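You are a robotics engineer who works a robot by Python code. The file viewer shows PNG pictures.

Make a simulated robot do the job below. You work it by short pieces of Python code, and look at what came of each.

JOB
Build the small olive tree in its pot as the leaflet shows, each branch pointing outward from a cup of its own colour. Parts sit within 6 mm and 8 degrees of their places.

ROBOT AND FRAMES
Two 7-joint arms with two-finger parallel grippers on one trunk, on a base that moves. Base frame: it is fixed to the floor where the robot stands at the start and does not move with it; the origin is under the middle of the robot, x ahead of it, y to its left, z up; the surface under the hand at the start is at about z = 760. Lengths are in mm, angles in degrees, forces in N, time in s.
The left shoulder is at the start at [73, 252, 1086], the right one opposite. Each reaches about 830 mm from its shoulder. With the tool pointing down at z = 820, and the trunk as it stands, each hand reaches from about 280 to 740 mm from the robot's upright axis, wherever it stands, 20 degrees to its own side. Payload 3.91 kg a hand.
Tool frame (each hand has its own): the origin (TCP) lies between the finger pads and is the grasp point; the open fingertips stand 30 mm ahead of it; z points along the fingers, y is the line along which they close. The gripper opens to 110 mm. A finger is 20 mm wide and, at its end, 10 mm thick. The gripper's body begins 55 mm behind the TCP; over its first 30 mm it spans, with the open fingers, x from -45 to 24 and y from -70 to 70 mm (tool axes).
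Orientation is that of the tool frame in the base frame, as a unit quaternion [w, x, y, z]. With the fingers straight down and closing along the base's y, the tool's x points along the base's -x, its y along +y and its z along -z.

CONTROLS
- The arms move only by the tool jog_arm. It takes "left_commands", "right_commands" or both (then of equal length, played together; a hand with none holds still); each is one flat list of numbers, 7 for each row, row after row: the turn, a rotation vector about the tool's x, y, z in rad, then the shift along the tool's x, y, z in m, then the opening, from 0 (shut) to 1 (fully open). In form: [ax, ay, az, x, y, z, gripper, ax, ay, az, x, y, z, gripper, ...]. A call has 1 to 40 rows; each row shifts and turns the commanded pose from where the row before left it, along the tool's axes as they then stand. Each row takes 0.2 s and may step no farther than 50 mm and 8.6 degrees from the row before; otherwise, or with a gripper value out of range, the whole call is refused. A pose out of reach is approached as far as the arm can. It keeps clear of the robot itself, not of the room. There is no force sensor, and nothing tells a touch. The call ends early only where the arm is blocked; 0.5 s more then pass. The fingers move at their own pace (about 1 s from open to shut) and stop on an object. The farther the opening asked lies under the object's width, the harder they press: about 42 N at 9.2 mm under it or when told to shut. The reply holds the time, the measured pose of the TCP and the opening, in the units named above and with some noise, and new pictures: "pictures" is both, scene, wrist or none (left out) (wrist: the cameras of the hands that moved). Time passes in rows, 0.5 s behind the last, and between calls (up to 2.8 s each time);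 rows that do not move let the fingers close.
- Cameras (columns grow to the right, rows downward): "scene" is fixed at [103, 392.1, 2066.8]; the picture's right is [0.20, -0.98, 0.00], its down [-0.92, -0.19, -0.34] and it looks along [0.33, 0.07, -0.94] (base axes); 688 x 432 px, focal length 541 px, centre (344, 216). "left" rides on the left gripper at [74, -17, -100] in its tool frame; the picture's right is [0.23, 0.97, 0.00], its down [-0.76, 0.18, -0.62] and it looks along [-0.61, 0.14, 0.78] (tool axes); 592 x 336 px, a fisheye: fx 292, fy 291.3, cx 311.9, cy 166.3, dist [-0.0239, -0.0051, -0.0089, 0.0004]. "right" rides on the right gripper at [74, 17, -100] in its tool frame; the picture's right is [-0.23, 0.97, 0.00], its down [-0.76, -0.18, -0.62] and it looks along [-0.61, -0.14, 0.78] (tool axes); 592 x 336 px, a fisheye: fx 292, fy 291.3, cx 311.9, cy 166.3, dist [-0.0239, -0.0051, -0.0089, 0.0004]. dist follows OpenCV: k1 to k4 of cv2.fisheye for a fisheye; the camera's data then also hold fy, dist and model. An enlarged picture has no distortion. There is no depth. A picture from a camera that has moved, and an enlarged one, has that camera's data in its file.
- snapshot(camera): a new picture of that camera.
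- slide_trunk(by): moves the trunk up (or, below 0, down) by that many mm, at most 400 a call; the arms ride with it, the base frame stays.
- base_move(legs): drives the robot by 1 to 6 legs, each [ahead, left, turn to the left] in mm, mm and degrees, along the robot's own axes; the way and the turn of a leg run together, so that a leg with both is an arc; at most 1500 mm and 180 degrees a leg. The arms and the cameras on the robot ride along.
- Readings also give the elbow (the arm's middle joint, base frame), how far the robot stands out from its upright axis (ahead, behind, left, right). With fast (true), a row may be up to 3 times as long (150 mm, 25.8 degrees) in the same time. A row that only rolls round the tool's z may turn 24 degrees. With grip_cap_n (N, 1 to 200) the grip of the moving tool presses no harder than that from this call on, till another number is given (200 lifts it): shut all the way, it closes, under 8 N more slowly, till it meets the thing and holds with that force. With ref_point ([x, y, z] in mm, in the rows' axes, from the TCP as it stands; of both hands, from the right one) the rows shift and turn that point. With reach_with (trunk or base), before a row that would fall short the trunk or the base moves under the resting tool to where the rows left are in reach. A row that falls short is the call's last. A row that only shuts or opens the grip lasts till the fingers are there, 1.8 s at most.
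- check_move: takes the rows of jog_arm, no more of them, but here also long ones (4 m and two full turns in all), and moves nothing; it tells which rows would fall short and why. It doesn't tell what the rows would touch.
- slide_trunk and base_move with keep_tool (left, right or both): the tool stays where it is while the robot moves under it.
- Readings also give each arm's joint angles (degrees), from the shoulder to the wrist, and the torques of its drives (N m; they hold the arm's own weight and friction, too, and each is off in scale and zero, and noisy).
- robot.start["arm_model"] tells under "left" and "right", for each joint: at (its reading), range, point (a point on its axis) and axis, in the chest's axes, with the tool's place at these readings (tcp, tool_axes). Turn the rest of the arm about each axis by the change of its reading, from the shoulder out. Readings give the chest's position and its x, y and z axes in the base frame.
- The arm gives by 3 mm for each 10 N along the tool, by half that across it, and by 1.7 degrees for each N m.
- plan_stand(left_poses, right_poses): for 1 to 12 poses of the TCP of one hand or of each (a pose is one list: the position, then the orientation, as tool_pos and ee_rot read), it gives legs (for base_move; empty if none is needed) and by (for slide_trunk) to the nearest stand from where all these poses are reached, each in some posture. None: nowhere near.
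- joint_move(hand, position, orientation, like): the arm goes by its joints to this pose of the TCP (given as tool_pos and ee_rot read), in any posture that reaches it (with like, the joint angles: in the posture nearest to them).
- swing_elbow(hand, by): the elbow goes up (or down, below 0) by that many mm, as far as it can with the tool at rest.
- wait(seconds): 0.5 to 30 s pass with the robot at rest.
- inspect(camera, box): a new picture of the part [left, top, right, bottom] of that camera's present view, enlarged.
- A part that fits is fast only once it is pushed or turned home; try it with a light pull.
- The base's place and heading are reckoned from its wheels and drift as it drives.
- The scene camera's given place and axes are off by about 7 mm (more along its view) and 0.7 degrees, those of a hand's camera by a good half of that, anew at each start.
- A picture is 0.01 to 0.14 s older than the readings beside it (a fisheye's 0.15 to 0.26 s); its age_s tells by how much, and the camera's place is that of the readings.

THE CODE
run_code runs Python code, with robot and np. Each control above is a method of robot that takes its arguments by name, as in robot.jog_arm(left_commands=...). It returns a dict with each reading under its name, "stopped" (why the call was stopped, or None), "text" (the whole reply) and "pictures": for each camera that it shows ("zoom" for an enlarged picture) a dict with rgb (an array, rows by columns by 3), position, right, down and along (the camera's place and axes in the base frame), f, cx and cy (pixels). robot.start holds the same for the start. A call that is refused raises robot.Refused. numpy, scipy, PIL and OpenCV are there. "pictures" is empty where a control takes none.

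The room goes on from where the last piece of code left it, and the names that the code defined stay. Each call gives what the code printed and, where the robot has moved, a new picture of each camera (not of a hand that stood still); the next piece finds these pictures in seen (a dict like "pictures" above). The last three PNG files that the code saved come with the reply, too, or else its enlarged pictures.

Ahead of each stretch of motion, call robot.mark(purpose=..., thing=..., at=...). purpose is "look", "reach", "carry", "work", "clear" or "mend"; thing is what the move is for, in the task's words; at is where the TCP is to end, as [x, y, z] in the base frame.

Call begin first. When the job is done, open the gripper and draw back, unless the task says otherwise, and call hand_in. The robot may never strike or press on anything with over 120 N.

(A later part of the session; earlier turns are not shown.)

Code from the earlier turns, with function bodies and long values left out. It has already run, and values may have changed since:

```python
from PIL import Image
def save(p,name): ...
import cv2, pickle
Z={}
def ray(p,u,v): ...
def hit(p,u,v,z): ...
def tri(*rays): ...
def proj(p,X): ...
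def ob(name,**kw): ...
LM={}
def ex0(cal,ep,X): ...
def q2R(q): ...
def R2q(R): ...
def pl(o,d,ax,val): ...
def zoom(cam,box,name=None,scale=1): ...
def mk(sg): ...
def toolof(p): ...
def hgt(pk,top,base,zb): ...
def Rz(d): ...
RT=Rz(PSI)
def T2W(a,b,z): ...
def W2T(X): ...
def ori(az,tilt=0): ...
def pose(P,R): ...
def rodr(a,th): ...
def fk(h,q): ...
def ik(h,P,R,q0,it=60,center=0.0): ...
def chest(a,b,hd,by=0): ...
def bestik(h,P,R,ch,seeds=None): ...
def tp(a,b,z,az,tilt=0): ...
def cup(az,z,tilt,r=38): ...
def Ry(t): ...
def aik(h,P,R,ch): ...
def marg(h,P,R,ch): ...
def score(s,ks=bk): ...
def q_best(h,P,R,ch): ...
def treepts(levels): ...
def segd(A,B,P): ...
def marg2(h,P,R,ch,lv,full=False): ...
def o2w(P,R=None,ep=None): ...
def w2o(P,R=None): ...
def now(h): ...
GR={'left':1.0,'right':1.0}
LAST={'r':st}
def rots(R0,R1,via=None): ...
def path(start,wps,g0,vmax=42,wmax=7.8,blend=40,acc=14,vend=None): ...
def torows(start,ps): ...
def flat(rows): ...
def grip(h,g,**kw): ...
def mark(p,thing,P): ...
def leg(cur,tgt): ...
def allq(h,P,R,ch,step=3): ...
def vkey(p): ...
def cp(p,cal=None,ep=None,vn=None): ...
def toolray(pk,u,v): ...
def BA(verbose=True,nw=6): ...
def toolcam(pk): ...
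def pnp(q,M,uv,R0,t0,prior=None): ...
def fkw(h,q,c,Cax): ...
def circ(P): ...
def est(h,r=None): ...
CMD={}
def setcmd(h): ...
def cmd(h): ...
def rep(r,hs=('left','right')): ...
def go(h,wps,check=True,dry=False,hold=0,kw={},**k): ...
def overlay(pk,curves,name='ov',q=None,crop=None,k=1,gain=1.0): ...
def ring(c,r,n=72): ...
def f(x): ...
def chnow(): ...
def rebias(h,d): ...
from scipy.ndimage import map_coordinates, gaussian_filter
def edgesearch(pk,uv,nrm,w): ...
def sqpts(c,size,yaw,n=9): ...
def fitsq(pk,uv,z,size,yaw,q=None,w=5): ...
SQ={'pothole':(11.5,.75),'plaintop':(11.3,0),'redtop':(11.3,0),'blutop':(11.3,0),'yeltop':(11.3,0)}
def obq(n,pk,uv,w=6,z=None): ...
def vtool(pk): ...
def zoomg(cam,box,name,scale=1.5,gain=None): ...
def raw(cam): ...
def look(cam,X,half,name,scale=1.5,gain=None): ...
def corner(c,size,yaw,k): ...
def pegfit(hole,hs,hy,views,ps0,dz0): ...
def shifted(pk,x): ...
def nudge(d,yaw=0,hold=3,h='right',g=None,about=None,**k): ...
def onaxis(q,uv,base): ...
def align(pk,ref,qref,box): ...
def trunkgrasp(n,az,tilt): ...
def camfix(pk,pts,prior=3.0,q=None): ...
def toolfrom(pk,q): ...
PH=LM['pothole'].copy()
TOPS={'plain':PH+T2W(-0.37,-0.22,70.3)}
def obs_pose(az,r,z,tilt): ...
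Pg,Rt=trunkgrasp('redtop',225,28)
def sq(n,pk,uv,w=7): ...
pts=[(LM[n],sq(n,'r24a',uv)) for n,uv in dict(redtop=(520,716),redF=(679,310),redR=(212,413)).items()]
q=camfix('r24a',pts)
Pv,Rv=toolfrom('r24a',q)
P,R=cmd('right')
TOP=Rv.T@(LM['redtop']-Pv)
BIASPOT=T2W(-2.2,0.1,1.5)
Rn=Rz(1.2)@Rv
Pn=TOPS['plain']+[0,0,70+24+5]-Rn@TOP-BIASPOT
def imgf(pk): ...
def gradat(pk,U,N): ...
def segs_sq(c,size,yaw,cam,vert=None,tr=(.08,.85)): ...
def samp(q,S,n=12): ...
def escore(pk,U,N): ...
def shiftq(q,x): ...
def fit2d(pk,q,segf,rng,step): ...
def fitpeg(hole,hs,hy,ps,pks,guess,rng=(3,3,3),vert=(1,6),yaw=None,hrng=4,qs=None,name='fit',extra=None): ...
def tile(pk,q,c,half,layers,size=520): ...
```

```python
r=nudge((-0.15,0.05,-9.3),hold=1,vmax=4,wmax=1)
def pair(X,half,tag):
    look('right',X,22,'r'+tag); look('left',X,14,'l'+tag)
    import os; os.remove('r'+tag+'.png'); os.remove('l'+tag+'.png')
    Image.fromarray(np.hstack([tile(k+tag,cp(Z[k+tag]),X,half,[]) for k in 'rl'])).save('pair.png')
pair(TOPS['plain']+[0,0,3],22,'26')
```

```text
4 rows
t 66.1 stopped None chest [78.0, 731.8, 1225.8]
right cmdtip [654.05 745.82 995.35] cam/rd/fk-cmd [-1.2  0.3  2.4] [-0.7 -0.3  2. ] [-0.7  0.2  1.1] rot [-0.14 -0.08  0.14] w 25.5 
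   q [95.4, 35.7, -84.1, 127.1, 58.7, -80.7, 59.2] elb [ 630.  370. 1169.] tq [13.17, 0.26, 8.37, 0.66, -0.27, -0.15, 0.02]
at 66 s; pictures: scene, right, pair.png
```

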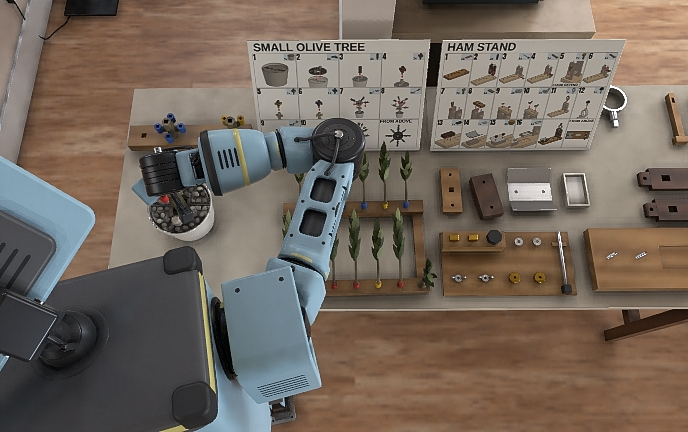

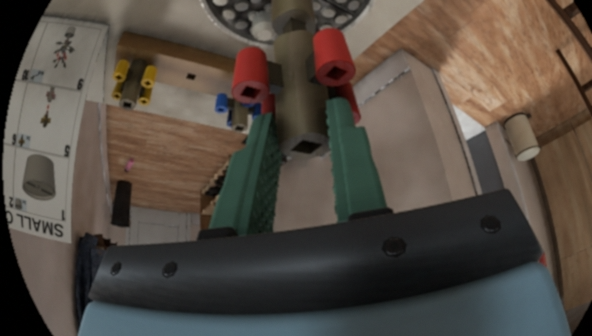

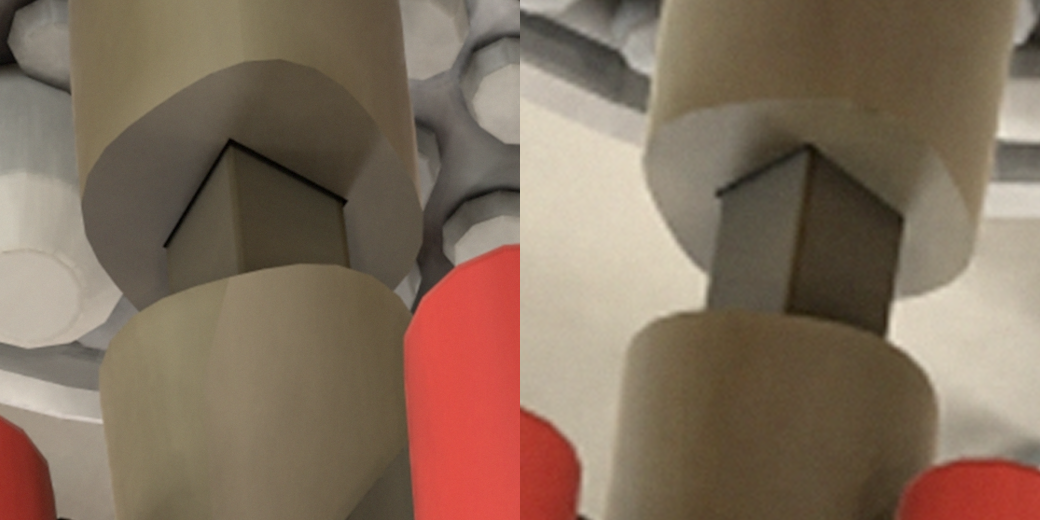

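```python
r=nudge((0,0,-23.5),hold=1,vmax=8,wmax=1)
pair(TOPS['plain']+[0,0,3],22,'27')
```

```text
5 rows
t 67.3 stopped None chest [76.9, 731.3, 1226.4]
right cmdtip [654.05 745.82 971.85] cam/rd/fk-cmd [-2.7 -1.6  4.2] [-2.8 -2.1  4.8] [-1.4 -1.5  4.9] rot [ 0.41 -0.13  0.28] w 25.5 
   q [92.8, 36.3, -85.5, 127.0, 55.0, -78.9, 59.2] elb [ 627.  362. 1152.] tq [9.95, 1.0, 4.97, 0.09, 0.21, -0.56, -0.05]
at 67 s; pictures: scene, right, pair.png
```

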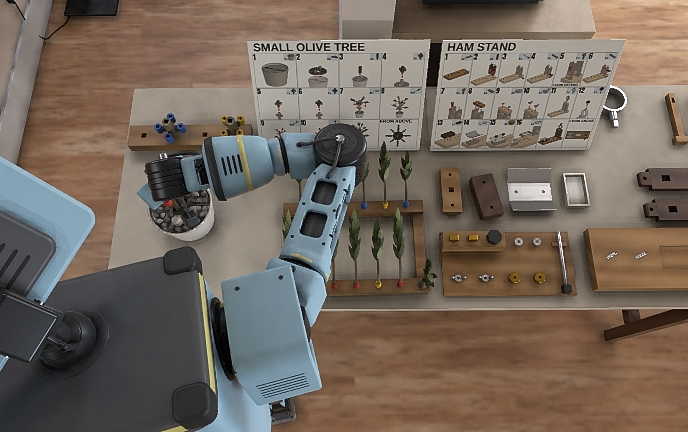

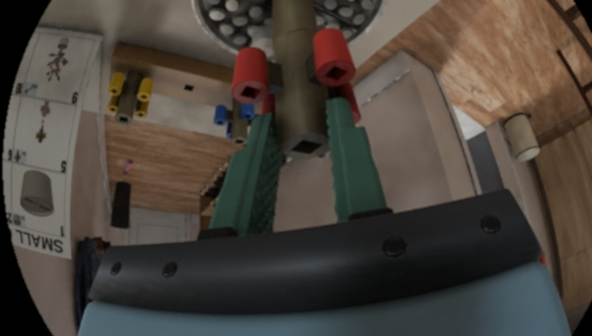

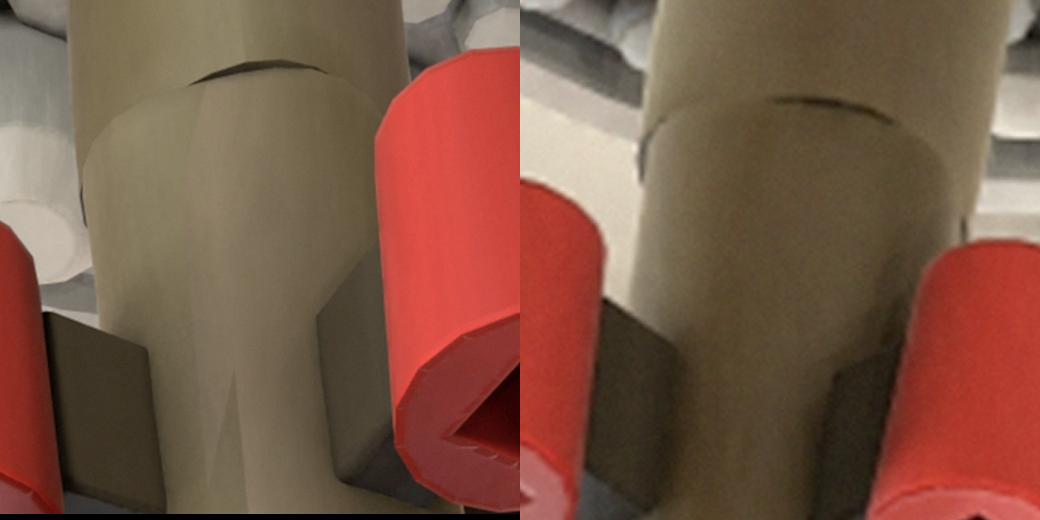

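```python
def release(thing,g=0.38,up=2.5):
    P,R=cmd('right'); mark('clear',thing,P+[0,0,40])
    rows=[[0,0,0]+list(R.T@[0,0,up]/1000)+[0.0],[0,0,0,0,0,0,g]]
    r=robot.jog_arm(right_commands=flat(rows)); GR['right']=g; CMD['right']=w2o(P+[0,0,up],R); LAST['r']=r; print(r['stopped'],r['right_grip_width'])
release('red trunk piece')
P,R=cmd('right')
Pg,Rt=trunkgrasp('yeltop',205,25); Ph=Pg-35*Rt[:,2]
mark('reach','yellow trunk piece',Ph)
r=go('right',[(P-30*R[:,2]+[0,0,18],R,0.38,20),(P+T2W(90,-75,35),ori(215,26),0.38,60),(Ph+T2W(-15,-5,50),Rt,0.38,40),(Ph,Rt,0.38)],hold=2)
zoom('right',[210,10,400,200],'r28a',1.7)
look('left',TOPS['plain']+[0,0,50],30,'l28a'); look('scene',TOPS['plain']+[0,0,40],25,'s28a')
```

```text
None 42.1
14 rows
t 70.9 stopped None chest [78.1, 730.8, 1224.1]
right cmdtip [866.09 634.42 876.01] cam/rd/fk-cmd [-0.5 -4.5  1.7] [-0.6 -3.2  2.9] [-2. -3.  1.] rot [-0.24 -0.14  0.13] w 42.1 
   q [86.9, 40.6, -85.4, 88.0, 58.5, -62.2, 42.4] elb [ 612.  337. 1132.] tq [16.56, 1.34, 8.12, 1.31, -0.11, -0.08, 0.02]
at 71 s; pictures: scene, right, r28a.png, l28a.png, s28a.png
```

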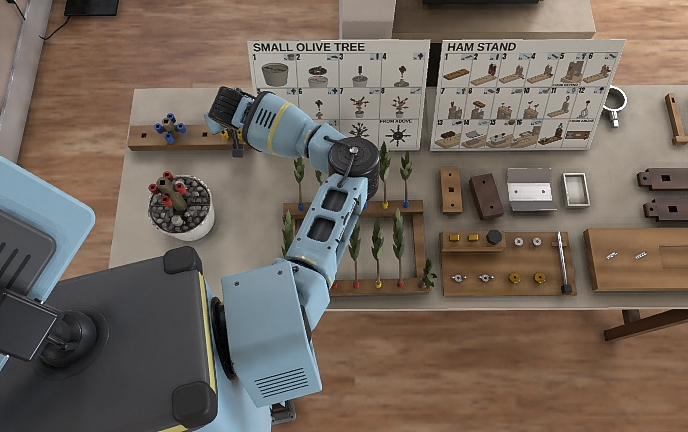

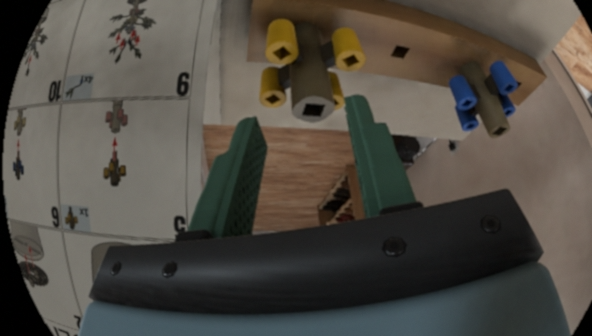

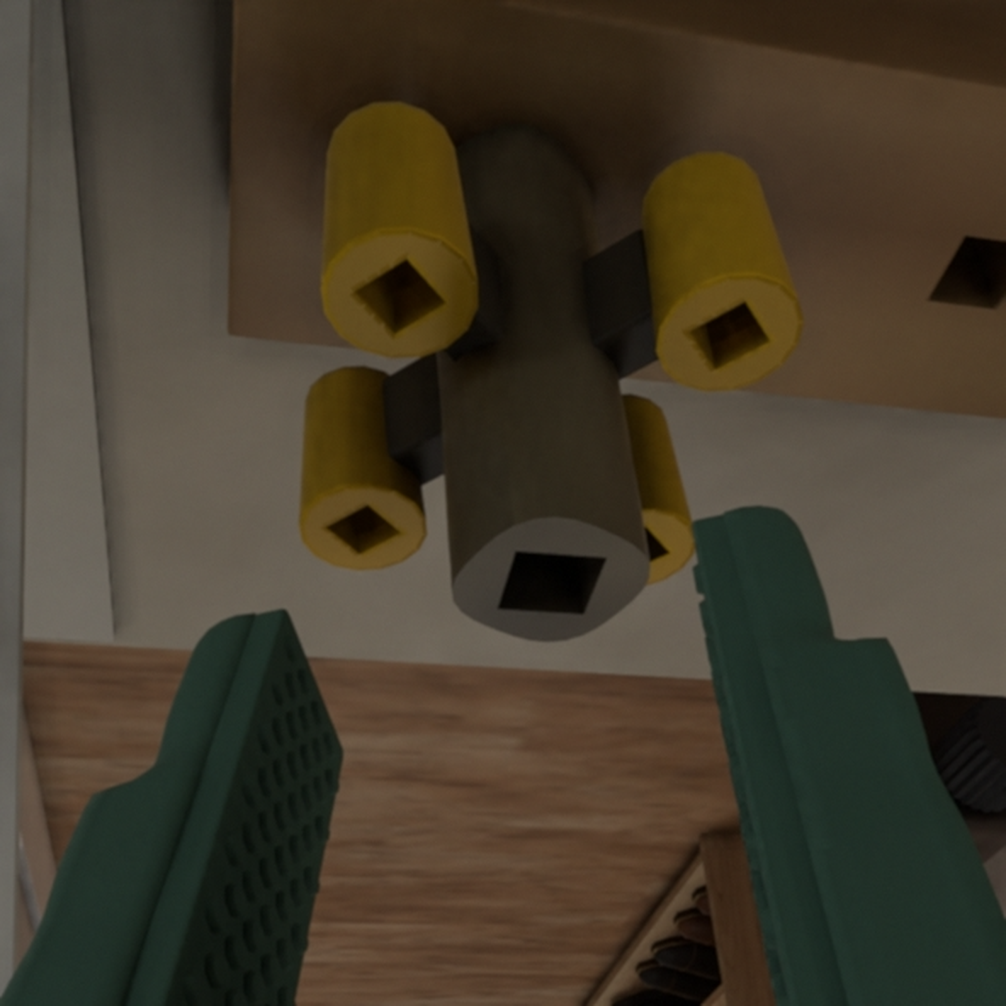

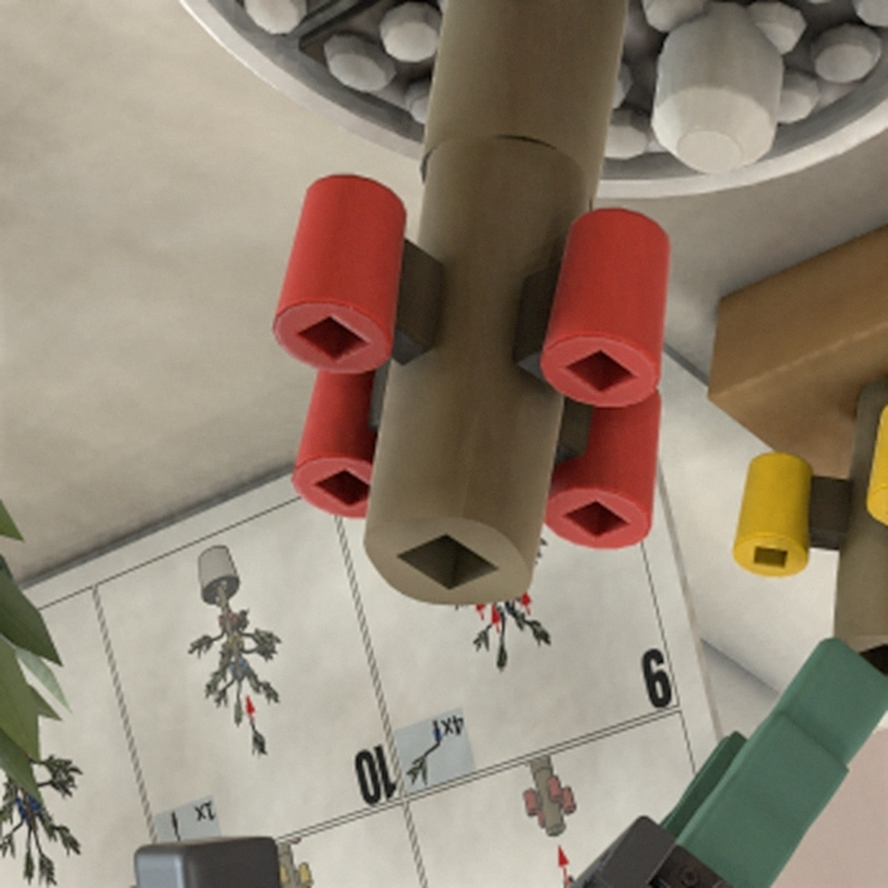

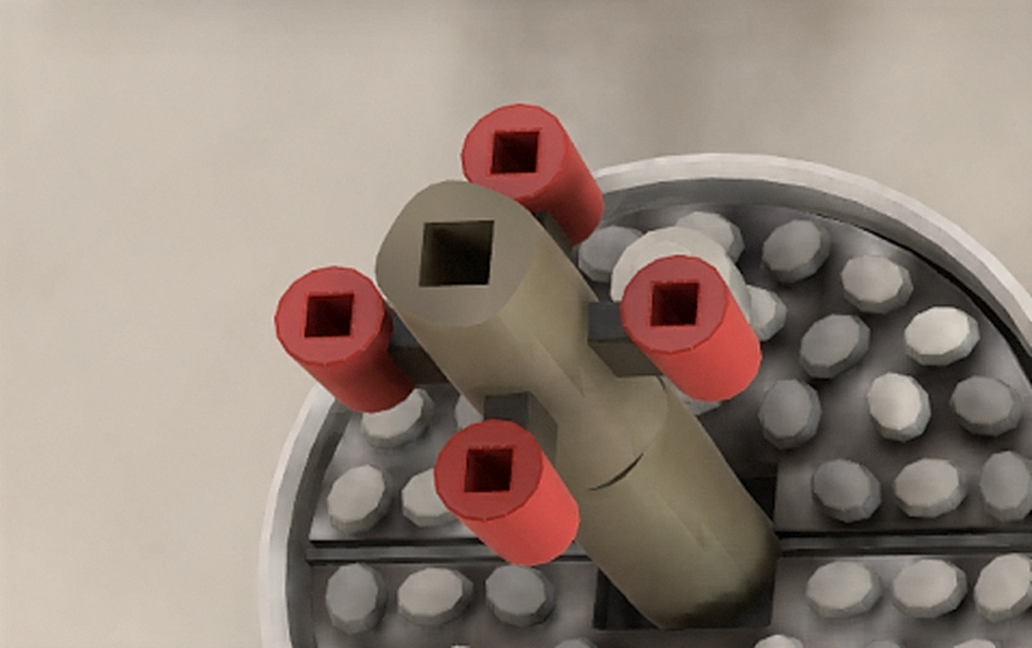

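```python
qs=cp(Z['s28a']); TREE={}
for n,uv,dz,sz in [('redtop',(456,253),140.5,11.4),('r0',(515,151),116.3,7.6),('r90',(329,315),116.3,7.6),('r180',(489,470),116.3,7.6),('r270',(674,303),116.3,7.6)]:
    u,s_,yw,e=fitsq('s28a',uv,PH[2]+dz,sz,1.5,q=qs); TREE[n]=hit(qs,*u,PH[2]+dz); print(n,W2T(TREE[n]-PH),round(s_,2),round(yw,1))
pts=[(LM[n],sq(n,'r28a',uv)) for n,uv in dict(yeltop=(552,583),yelFR=(400,296),yelFL=(728,336),yelBR=(363,529)).items()]
q=camfix('r28a',pts); Pv,Rv=toolfrom('r28a',q); P,R=cmd('right'); bias=Pv-P; print('vision-cmd',W2T(bias))
Pg,Rt=trunkgrasp('yeltop',205,25); Pg=Pg-bias
mark('reach','yellow trunk piece',Pg)
r=go('right',[(Pg,Rt,0.33)],vmax=15,wmax=3)
r=grip('right',0.0)
zoom('right',[220,30,390,200],'r29a',1.7)
```

```text
redtop [ -0.19  -0.32 140.5 ] 11.52 1.4
r0 [ 29.04   0.4  116.3 ] 7.7 1.7
r90 [ -0.72  28.8  116.3 ] 7.69 1.4
r180 [-29.17  -0.93 116.3 ] 7.72 1.3
r270 [  0.59 -29.33 116.3 ] 7.78 1.3
yeltop r28a [-1.3  0.8] 11.23 0.1 0.2
yelFR r28a [-0.2  1.3] 7.56 45.0 0.23
yelFL r28a [1.5 0.4] 7.53 45.5 0.28
yelBR r28a [0.1 1. ] 7.52 45.4 0.18
r28a cam shift [0.74 0.68 0.9 ] res [ 0.    0.05  0.08 -0.07 -0.02  0.08 -0.07 -0.06]
vision-cmd [ 0.2  -3.81  2.58]
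4 rows
t 72.3 stopped None chest [78.1, 730.8, 1224.1]
right cmdtip [879.29 644.49 841.71] cam/rd/fk-cmd [-2.8 -1.9  2.7] [-1.7 -1.5  2.1] [-2.7 -1.7 -0.2] rot [-0.22 -0.16  0.2 ] w 35.9 
   q [84.1, 36.2, -85.7, 80.3, 57.3, -58.5, 40.3] elb [ 615.  361. 1113.] tq [16.75, 1.92, 8.07, 1.59, -0.13, 0.19, 0.05]
t 72.9 stopped None chest [78.1, 730.8, 1224.1]
right cmdtip [879.29 644.49 841.71] cam/rd/fk-cmd [-2.8 -2.   2.7] [-1.9 -1.5  2.1] [-2.3 -2.8 -0.2] rot [-0.21 -0.17  0.2 ] w 22.8 
   q [84.1, 36.3, -85.7, 80.3, 57.3, -58.5, 40.4] elb [ 614.  363. 1113.] tq [16.7, 1.36, 8.56, 2.24, -0.06, 0.01, -0.11]
at 73 s; pictures: scene, right, r29a.png
```

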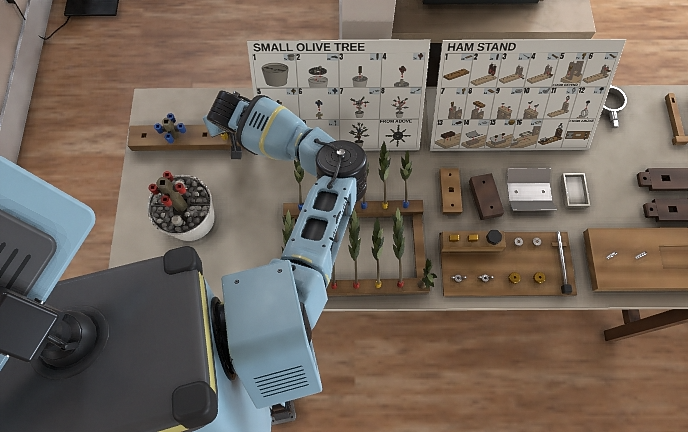

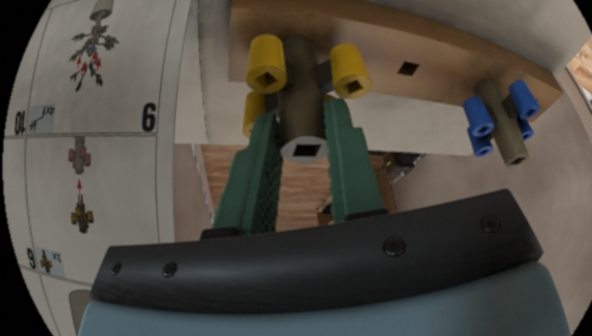

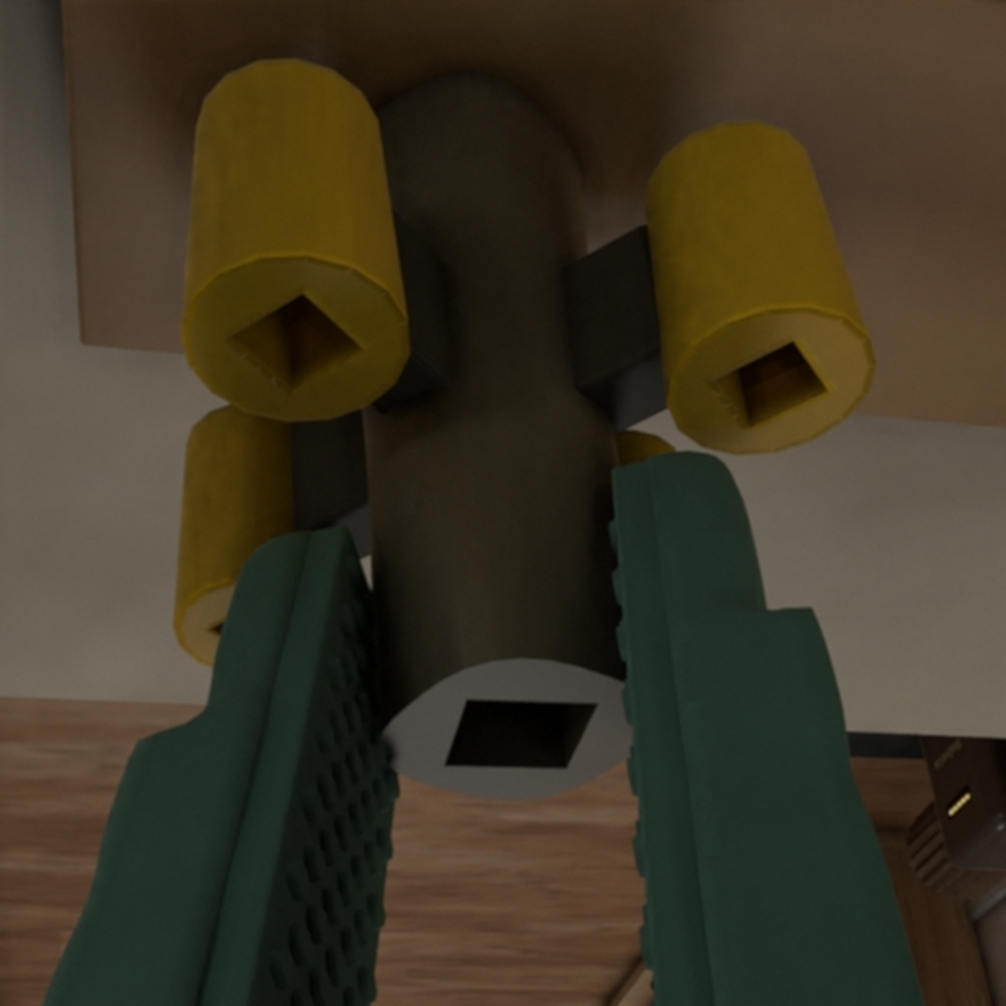

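```python
pts=[(LM[n],sq(n,'r29a',uv)) for n,uv in dict(yeltop=(520,735),yelFR=(296,343),yelFL=(768,385)).items()]
q=camfix('r29a',pts); Pv,Rv=toolfrom('r29a',q); P,R=cmd('right'); print('vision-cmd',W2T(Pv-P))
TOP=Rv.T@(LM['yeltop']-Pv); print(TOP)
BIASPOT=T2W(-2.0,0.1,2.3)
Rn=Rz(1.3)@Rv; Pn=TREE['redtop']+[0,0,70+24+4.5]-Rn@TOP-BIASPOT
mark('carry','yellow trunk piece',Pn-[0,0,29])
r=go('right',[(P+[0,0,30],R,0,12),(P+T2W(-45,20,170),R,0,70),(Pn+T2W(45,-20,24),Rn,0,40),(Pn+[0,0,14],Rn,0,20),(Pn,Rn,0)],hold=3)
def meas(X,tag):
    import os
    look('right',X,22,'r'+tag); look('left',X,14,'l'+tag); os.remove('r'+tag+'.png'); os.remove('l'+tag+'.png'); return ['r'+tag,'l'+tag]
x,Q=fitpeg(TREE['redtop'],11.5,1.4,11.0,meas(TREE['redtop']+[0,0,6],'30'),(0,0,5),rng=(4,4,4),hrng=5)
```

```text
yeltop r29a [-1.2  0.5] 11.57 0.3 0.18
yelFR r29a [ 1.  -1.9] 7.34 45.3 0.45
yelFL r29a [3.5 0.5] 7.6 45.9 0.33
r29a cam shift [ 3.23 -1.77 -1.17] res [-0.09 -0.02  0.04 -0.05  0.04  0.07]
vision-cmd [ 0.4  -3.73  1.49]
[-4.93 -1.49 10.3 ]
17 rows
t 76.4 stopped None chest [78.0, 730.7, 1224.5]
right cmdtip [ 656.52  745.83 1070.41] cam/rd/fk-cmd [-1.6 -1.   0.1] [-2.9 -1.7 -0.8] [-1.7 -1.8 -1. ] rot [ 0.03 -0.01 -0.12] w 22.8 
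   q [105.2, 28.8, -79.3, 123.9, 69.9, -95.5, 80.1] elb [ 645.  408. 1219.] tq [13.52, 0.14, 7.97, -0.53, -0.32, -0.12, 0.07]
r30 hole shift [-0.27  1.26] 6.3
l30 hole shift [-1.95  2.16] 7.9
peg-hole (a,b,z) [ 1.25 -2.    3.55] score 20.8
at 76 s; pictures: scene, right, fit.png
```

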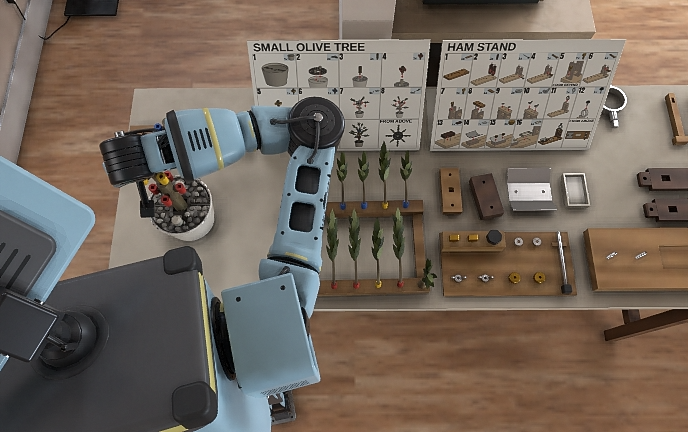

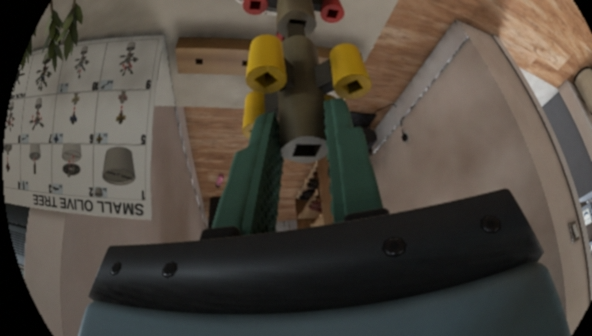

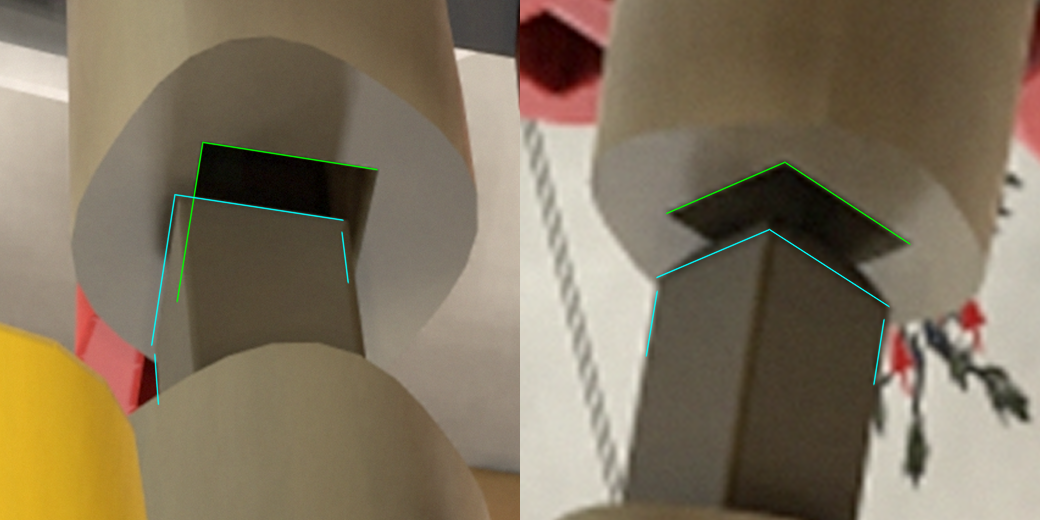

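```python
r=nudge((-1.25,2.0,-1.0),hold=2)
x,Q=fitpeg(TREE['redtop'],11.5,1.4,11.0,meas(TREE['redtop']+[0,0,6],'31'),(0,0,2.5),rng=(2,2,2),hrng=5)
```

```text
3 rows
t 77.1 stopped None chest [78.0, 730.7, 1224.5]
right cmdtip [ 655.27  747.83 1069.41] cam/rd/fk-cmd [-2.4 -1.9 -0.1] [-2.7 -1.9  0.5] [-1.7 -1.4 -1.4] rot [ 0.   -0.02 -0.03] w 22.8 
   q [105.1, 28.3, -79.5, 123.8, 69.6, -95.6, 80.4] elb [ 646.  411. 1220.] tq [13.91, 0.1, 8.0, -0.31, -0.23, -0.17, 0.1]
r31 hole shift [0.57 2.28] 7.6
l31 hole shift [-1.86  2.13] 7.6
peg-hole (a,b,z) [-0.35  0.55  0.2 ] score 23.6
at 77 s; pictures: scene, fit.png
```

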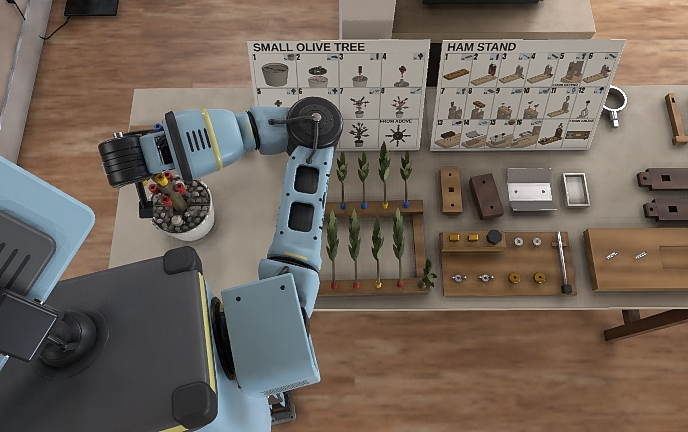

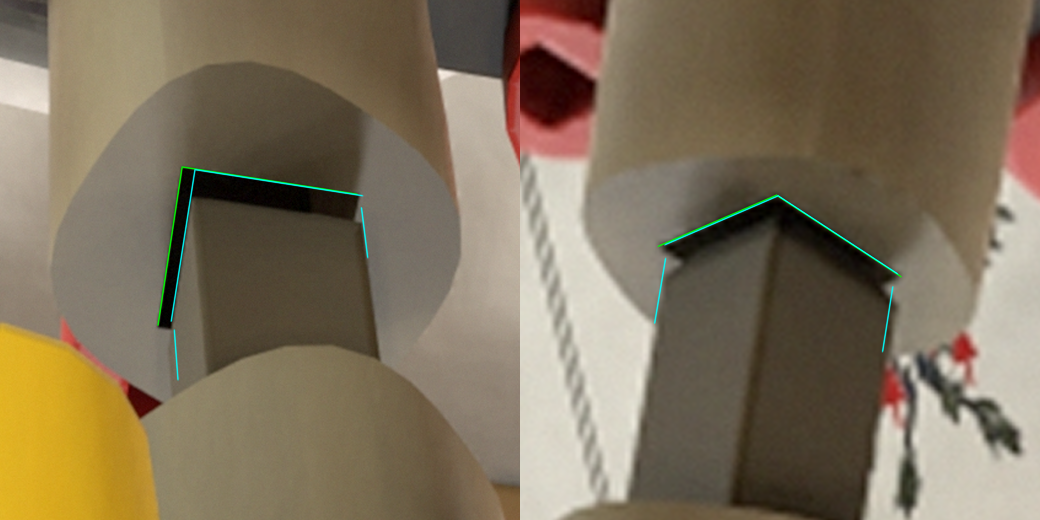

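```python
x,Q=fitpeg(TREE['redtop'],11.5,1.4,11.0,['r31','l31'],(0,0,2.6),rng=(1.6,1.6,0.8),qs=Q)
```

```text
peg-hole (a,b,z) [0.15 0.25 2.2 ] score 21.8
at 77 s; pictures: fit.png
```

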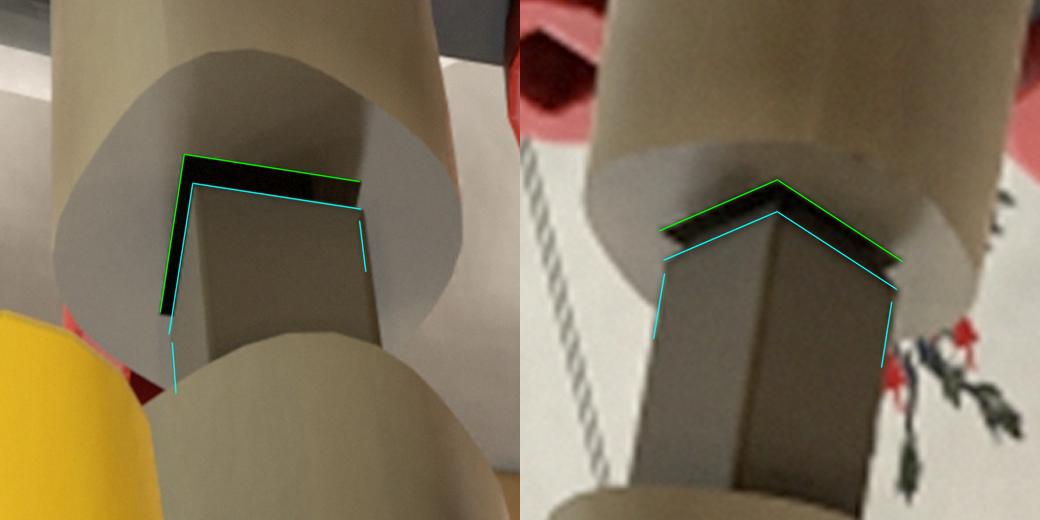

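```python
r=nudge((-0.15,-0.25,-5.6),hold=1,vmax=4,wmax=1)
pair(TREE['redtop']+[0,0,3],22,'32')
```

```text
3 rows
t 77.8 stopped None chest [78.0, 730.7, 1224.5]
right cmdtip [ 655.12  747.58 1063.81] cam/rd/fk-cmd [-0.6 -0.4  0.7] [-1.9  0.6  0.1] [-1.5 -0.3 -1.1] rot [-0.    0.03 -0.07] w 22.8 
   q [104.6, 28.2, -80.0, 123.8, 68.8, -95.3, 80.5] elb [ 646.  412. 1215.] tq [13.81, -1.15, 7.74, -0.79, -0.4, -0.12, 0.08]
at 78 s; pictures: scene, right, pair.png
```

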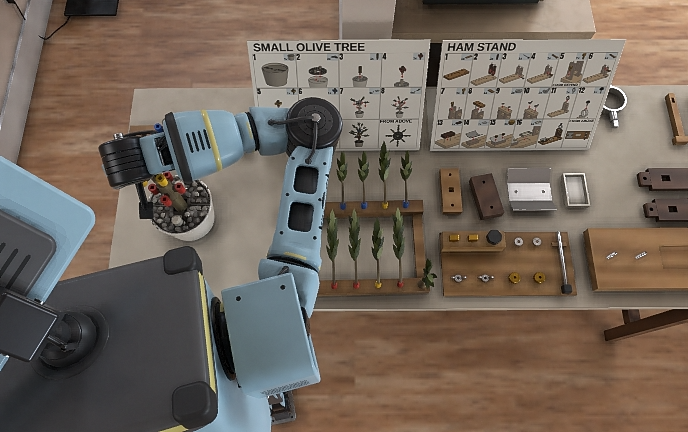

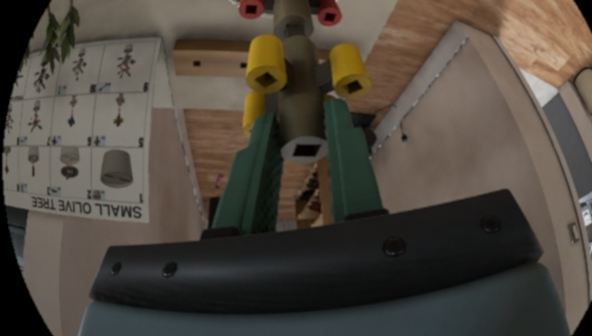

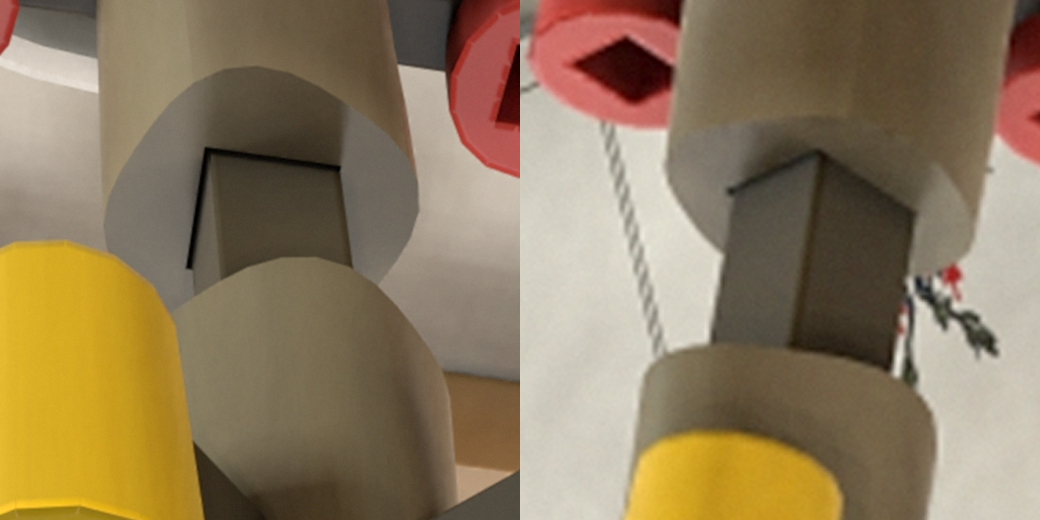

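```python
r=nudge((0,0,-22.5),hold=1,vmax=8,wmax=1)
pair(TREE['redtop']+[0,0,3],22,'33')
```

```text
5 rows
t 78.9 stopped None chest [77.9, 730.7, 1224.5]
right cmdtip [ 655.12  747.58 1041.31] cam/rd/fk-cmd [-0.3 -1.4  1.6] [-1.6 -2.2  1.6] [-1.9 -1.2  0.7] rot [ 0.08  0.03 -0.12] w 22.8 
   q [102.4, 28.6, -81.7, 124.4, 65.8, -94.1, 81.0] elb [ 641.  409. 1203.] tq [13.43, -1.37, 7.7, 0.5, -0.25, -0.25, -0.15]
at 79 s; pictures: scene, right, pair.png
```

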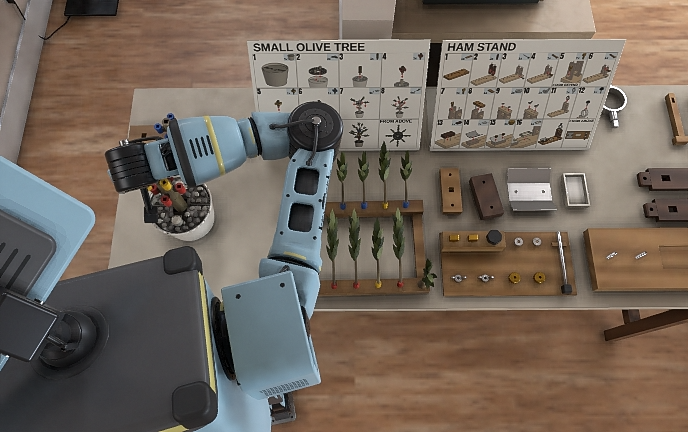

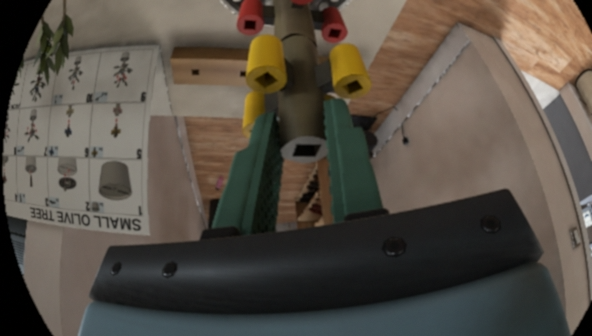

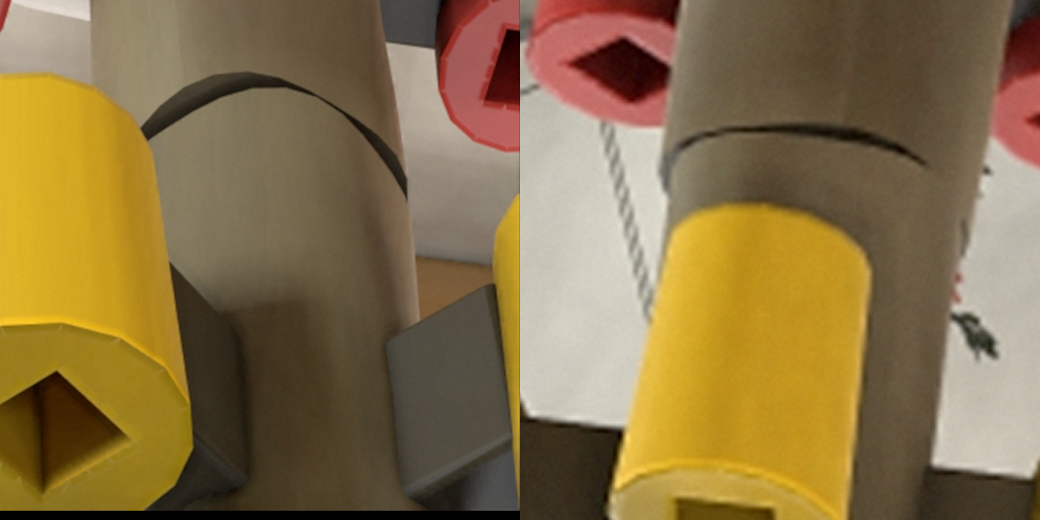

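```python
release('yellow trunk piece',0.35,up=0.8)
P,R=cmd('right')
Pg,Rt=trunkgrasp('blutop',225,25); Ph=Pg-35*Rt[:,2]
mark('reach','blue trunk piece',Ph)
r=go('right',[(P-22*R[:,2]+[0,0,28],R,0.35,20),(P+T2W(160,35,40),ori(222,25),0.35,70),(Ph+T2W(0,0,60),Rt,0.35,40),(Ph,Rt,0.35)],hold=2)
zoom('right',[210,10,400,200],'r34a',1.7)
look('scene',TREE['redtop']+[0,0,40],25,'s34a')
```

```text
None 38.8
16 rows
t 82.9 stopped None chest [77.8, 730.6, 1224.7]
right cmdtip [867.69 791.4  876.01] cam/rd/fk-cmd [-1.4 -2.1  0.1] [-1.4 -2.5 -0.7] [-1.1 -2.6 -0.9] rot [-0.16 -0.16  0.04] w 38.8 
   q [88.3, 18.0, -84.7, 66.1, 65.6, -59.2, 20.5] elb [ 635.  469. 1123.] tq [19.93, 0.43, 7.54, 1.91, 0.02, 0.03, -0.05]
at 83 s; pictures: scene, right, r34a.png, s34a.png
```

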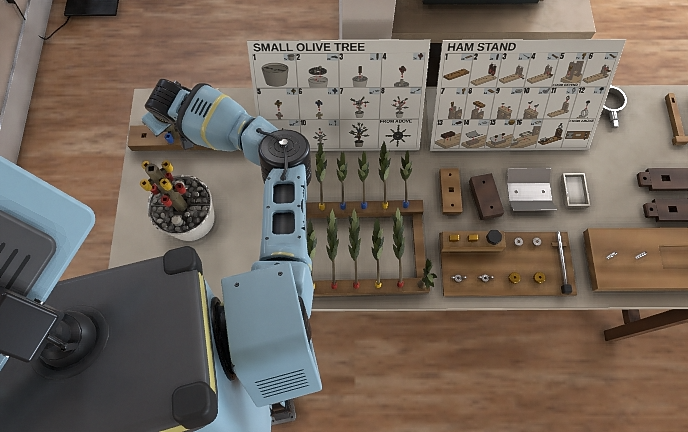

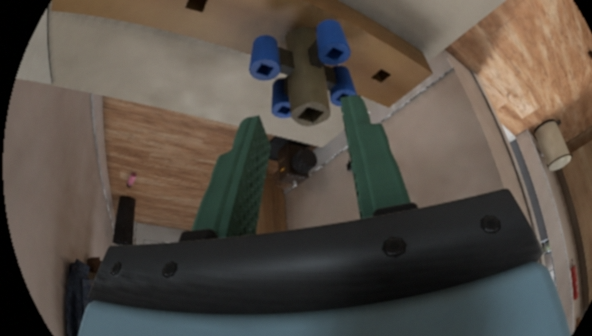

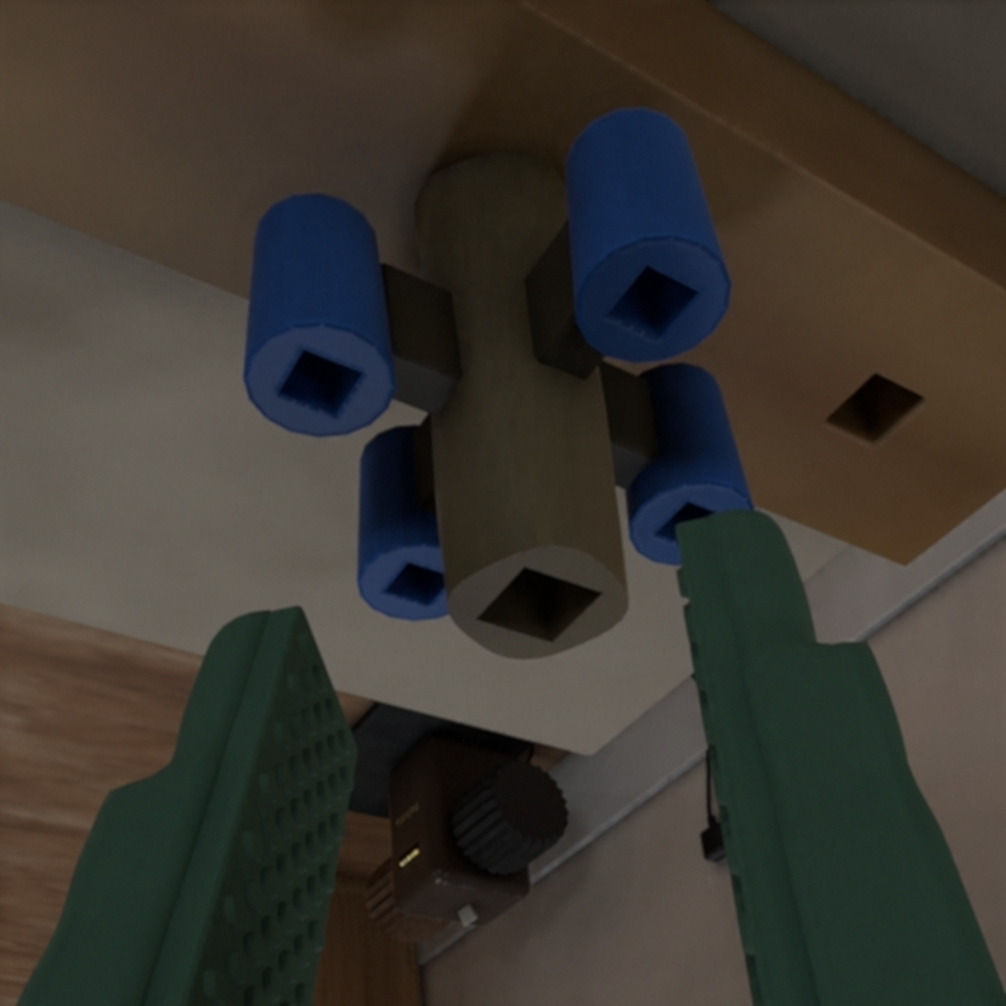

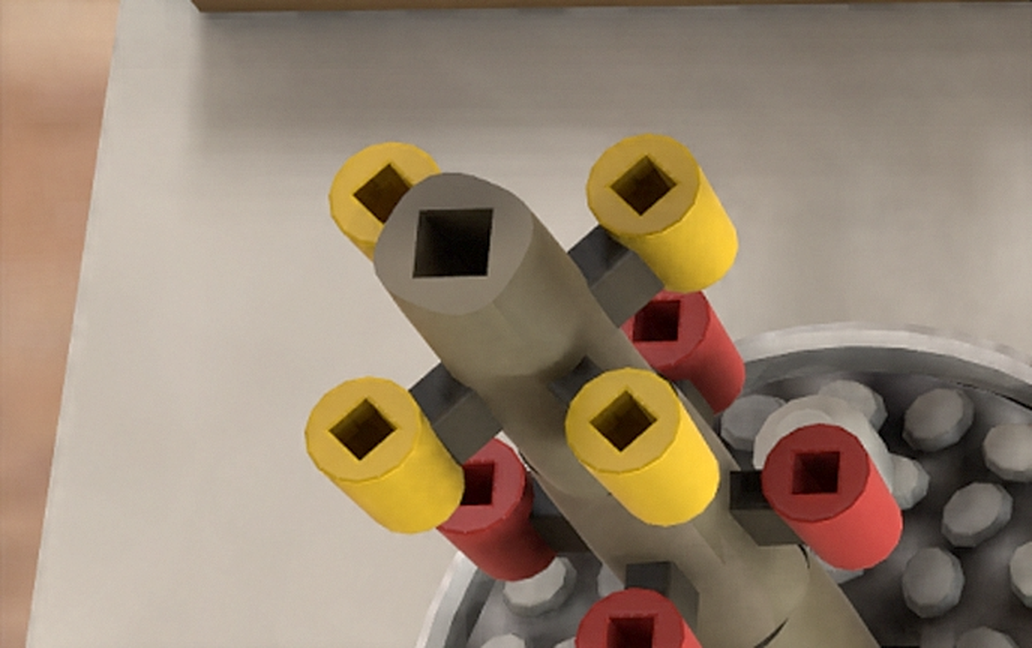

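```python
qs=cp(Z['s34a'])
for n,uv,dz,sz,yw0 in [('yeltop',(453,243),210.6,11.4,1.5),('y315',(643,186),186.4,7.6,46.5),('y135',(363,429),186.4,7.6,46.5),('y225',(624,420),186.4,7.6,46.5),('r270',(816,472),116.3,7.6,1.5)]:
    u,s_,yw,e=fitsq('s34a',uv,PH[2]+dz,sz,yw0,q=qs); TREE[n]=hit(qs,*u,PH[2]+dz); print(n,W2T(TREE[n]-PH),round(s_,2),round(yw,1))
pts=[(LM[n],sq(n,'r34a',uv)) for n,uv in dict(blutop=(540,604),bluF=(653,302),bluR=(321,384)).items()]
q=camfix('r34a',pts); Pv,Rv=toolfrom('r34a',q); P,R=cmd('right'); bias=Pv-P; print('vision-cmd',W2T(bias))
Pg,Rt=trunkgrasp('blutop',225,25); Pg=Pg-bias
mark('reach','blue trunk piece',Pg)
r=go('right',[(Pg,Rt,0.31)],vmax=15,wmax=3)
r=grip('right',0.0)
zoom('right',[220,30,390,200],'r35a',1.7)
```

```text
yeltop [ -0.22   0.14 210.6 ] 11.52 1.2
y315 [ 20.88 -19.88 186.4 ] 7.68 46.8
y135 [-21.17  20.32 186.4 ] 7.61 45.9
y225 [-20.27 -20.81 186.4 ] 7.63 46.6
r270 [  0.57 -29.13 116.3 ] 7.69 1.4
blutop r34a [-1.5  2.1] 11.42 -0.0 0.14
bluF r34a [-0.   0.5] 7.59 0.2 0.31
bluR r34a [-1.3 -0.6] 7.73 -0.1 0.28
r34a cam shift [ 1.58 -0.11 -0.59] res [-0.02  0.04 -0.    0.07  0.03 -0.11]
vision-cmd [ 0.19 -2.16 -0.45]
4 rows
t 84.6 stopped None chest [77.8, 730.7, 1224.6]
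right cmdtip [877.96 804.02 844.74] cam/rd/fk-cmd [-2.1 -0.7  1.5] [-1.4 -0.7  1. ] [-2.  -1.4 -1.4] rot [-0.25 -0.05  0.03] w 33.8 
   q [85.9, 12.7, -84.4, 56.1, 66.0, -55.9, 15.8] elb [ 629.  494. 1105.] tq [19.47, -1.1, 6.29, 2.11, 0.1, 0.07, -0.04]
t 85.2 stopped None chest [77.8, 730.7, 1224.6]
right cmdtip [877.96 804.02 844.74] cam/rd/fk-cmd [-2.2 -0.5  1.5] [-1.5 -0.6  1. ] [-2.  -1.4 -1.4] rot [-0.24 -0.04  0.04] w 21.3 
   q [85.9, 12.7, -84.4, 56.1, 66.0, -55.9, 15.8] elb [ 629.  494. 1105.] tq [19.56, -0.84, 6.98, 1.83, 0.12, 0.08, 0.04]
at 85 s; pictures: scene, right, r35a.png
```

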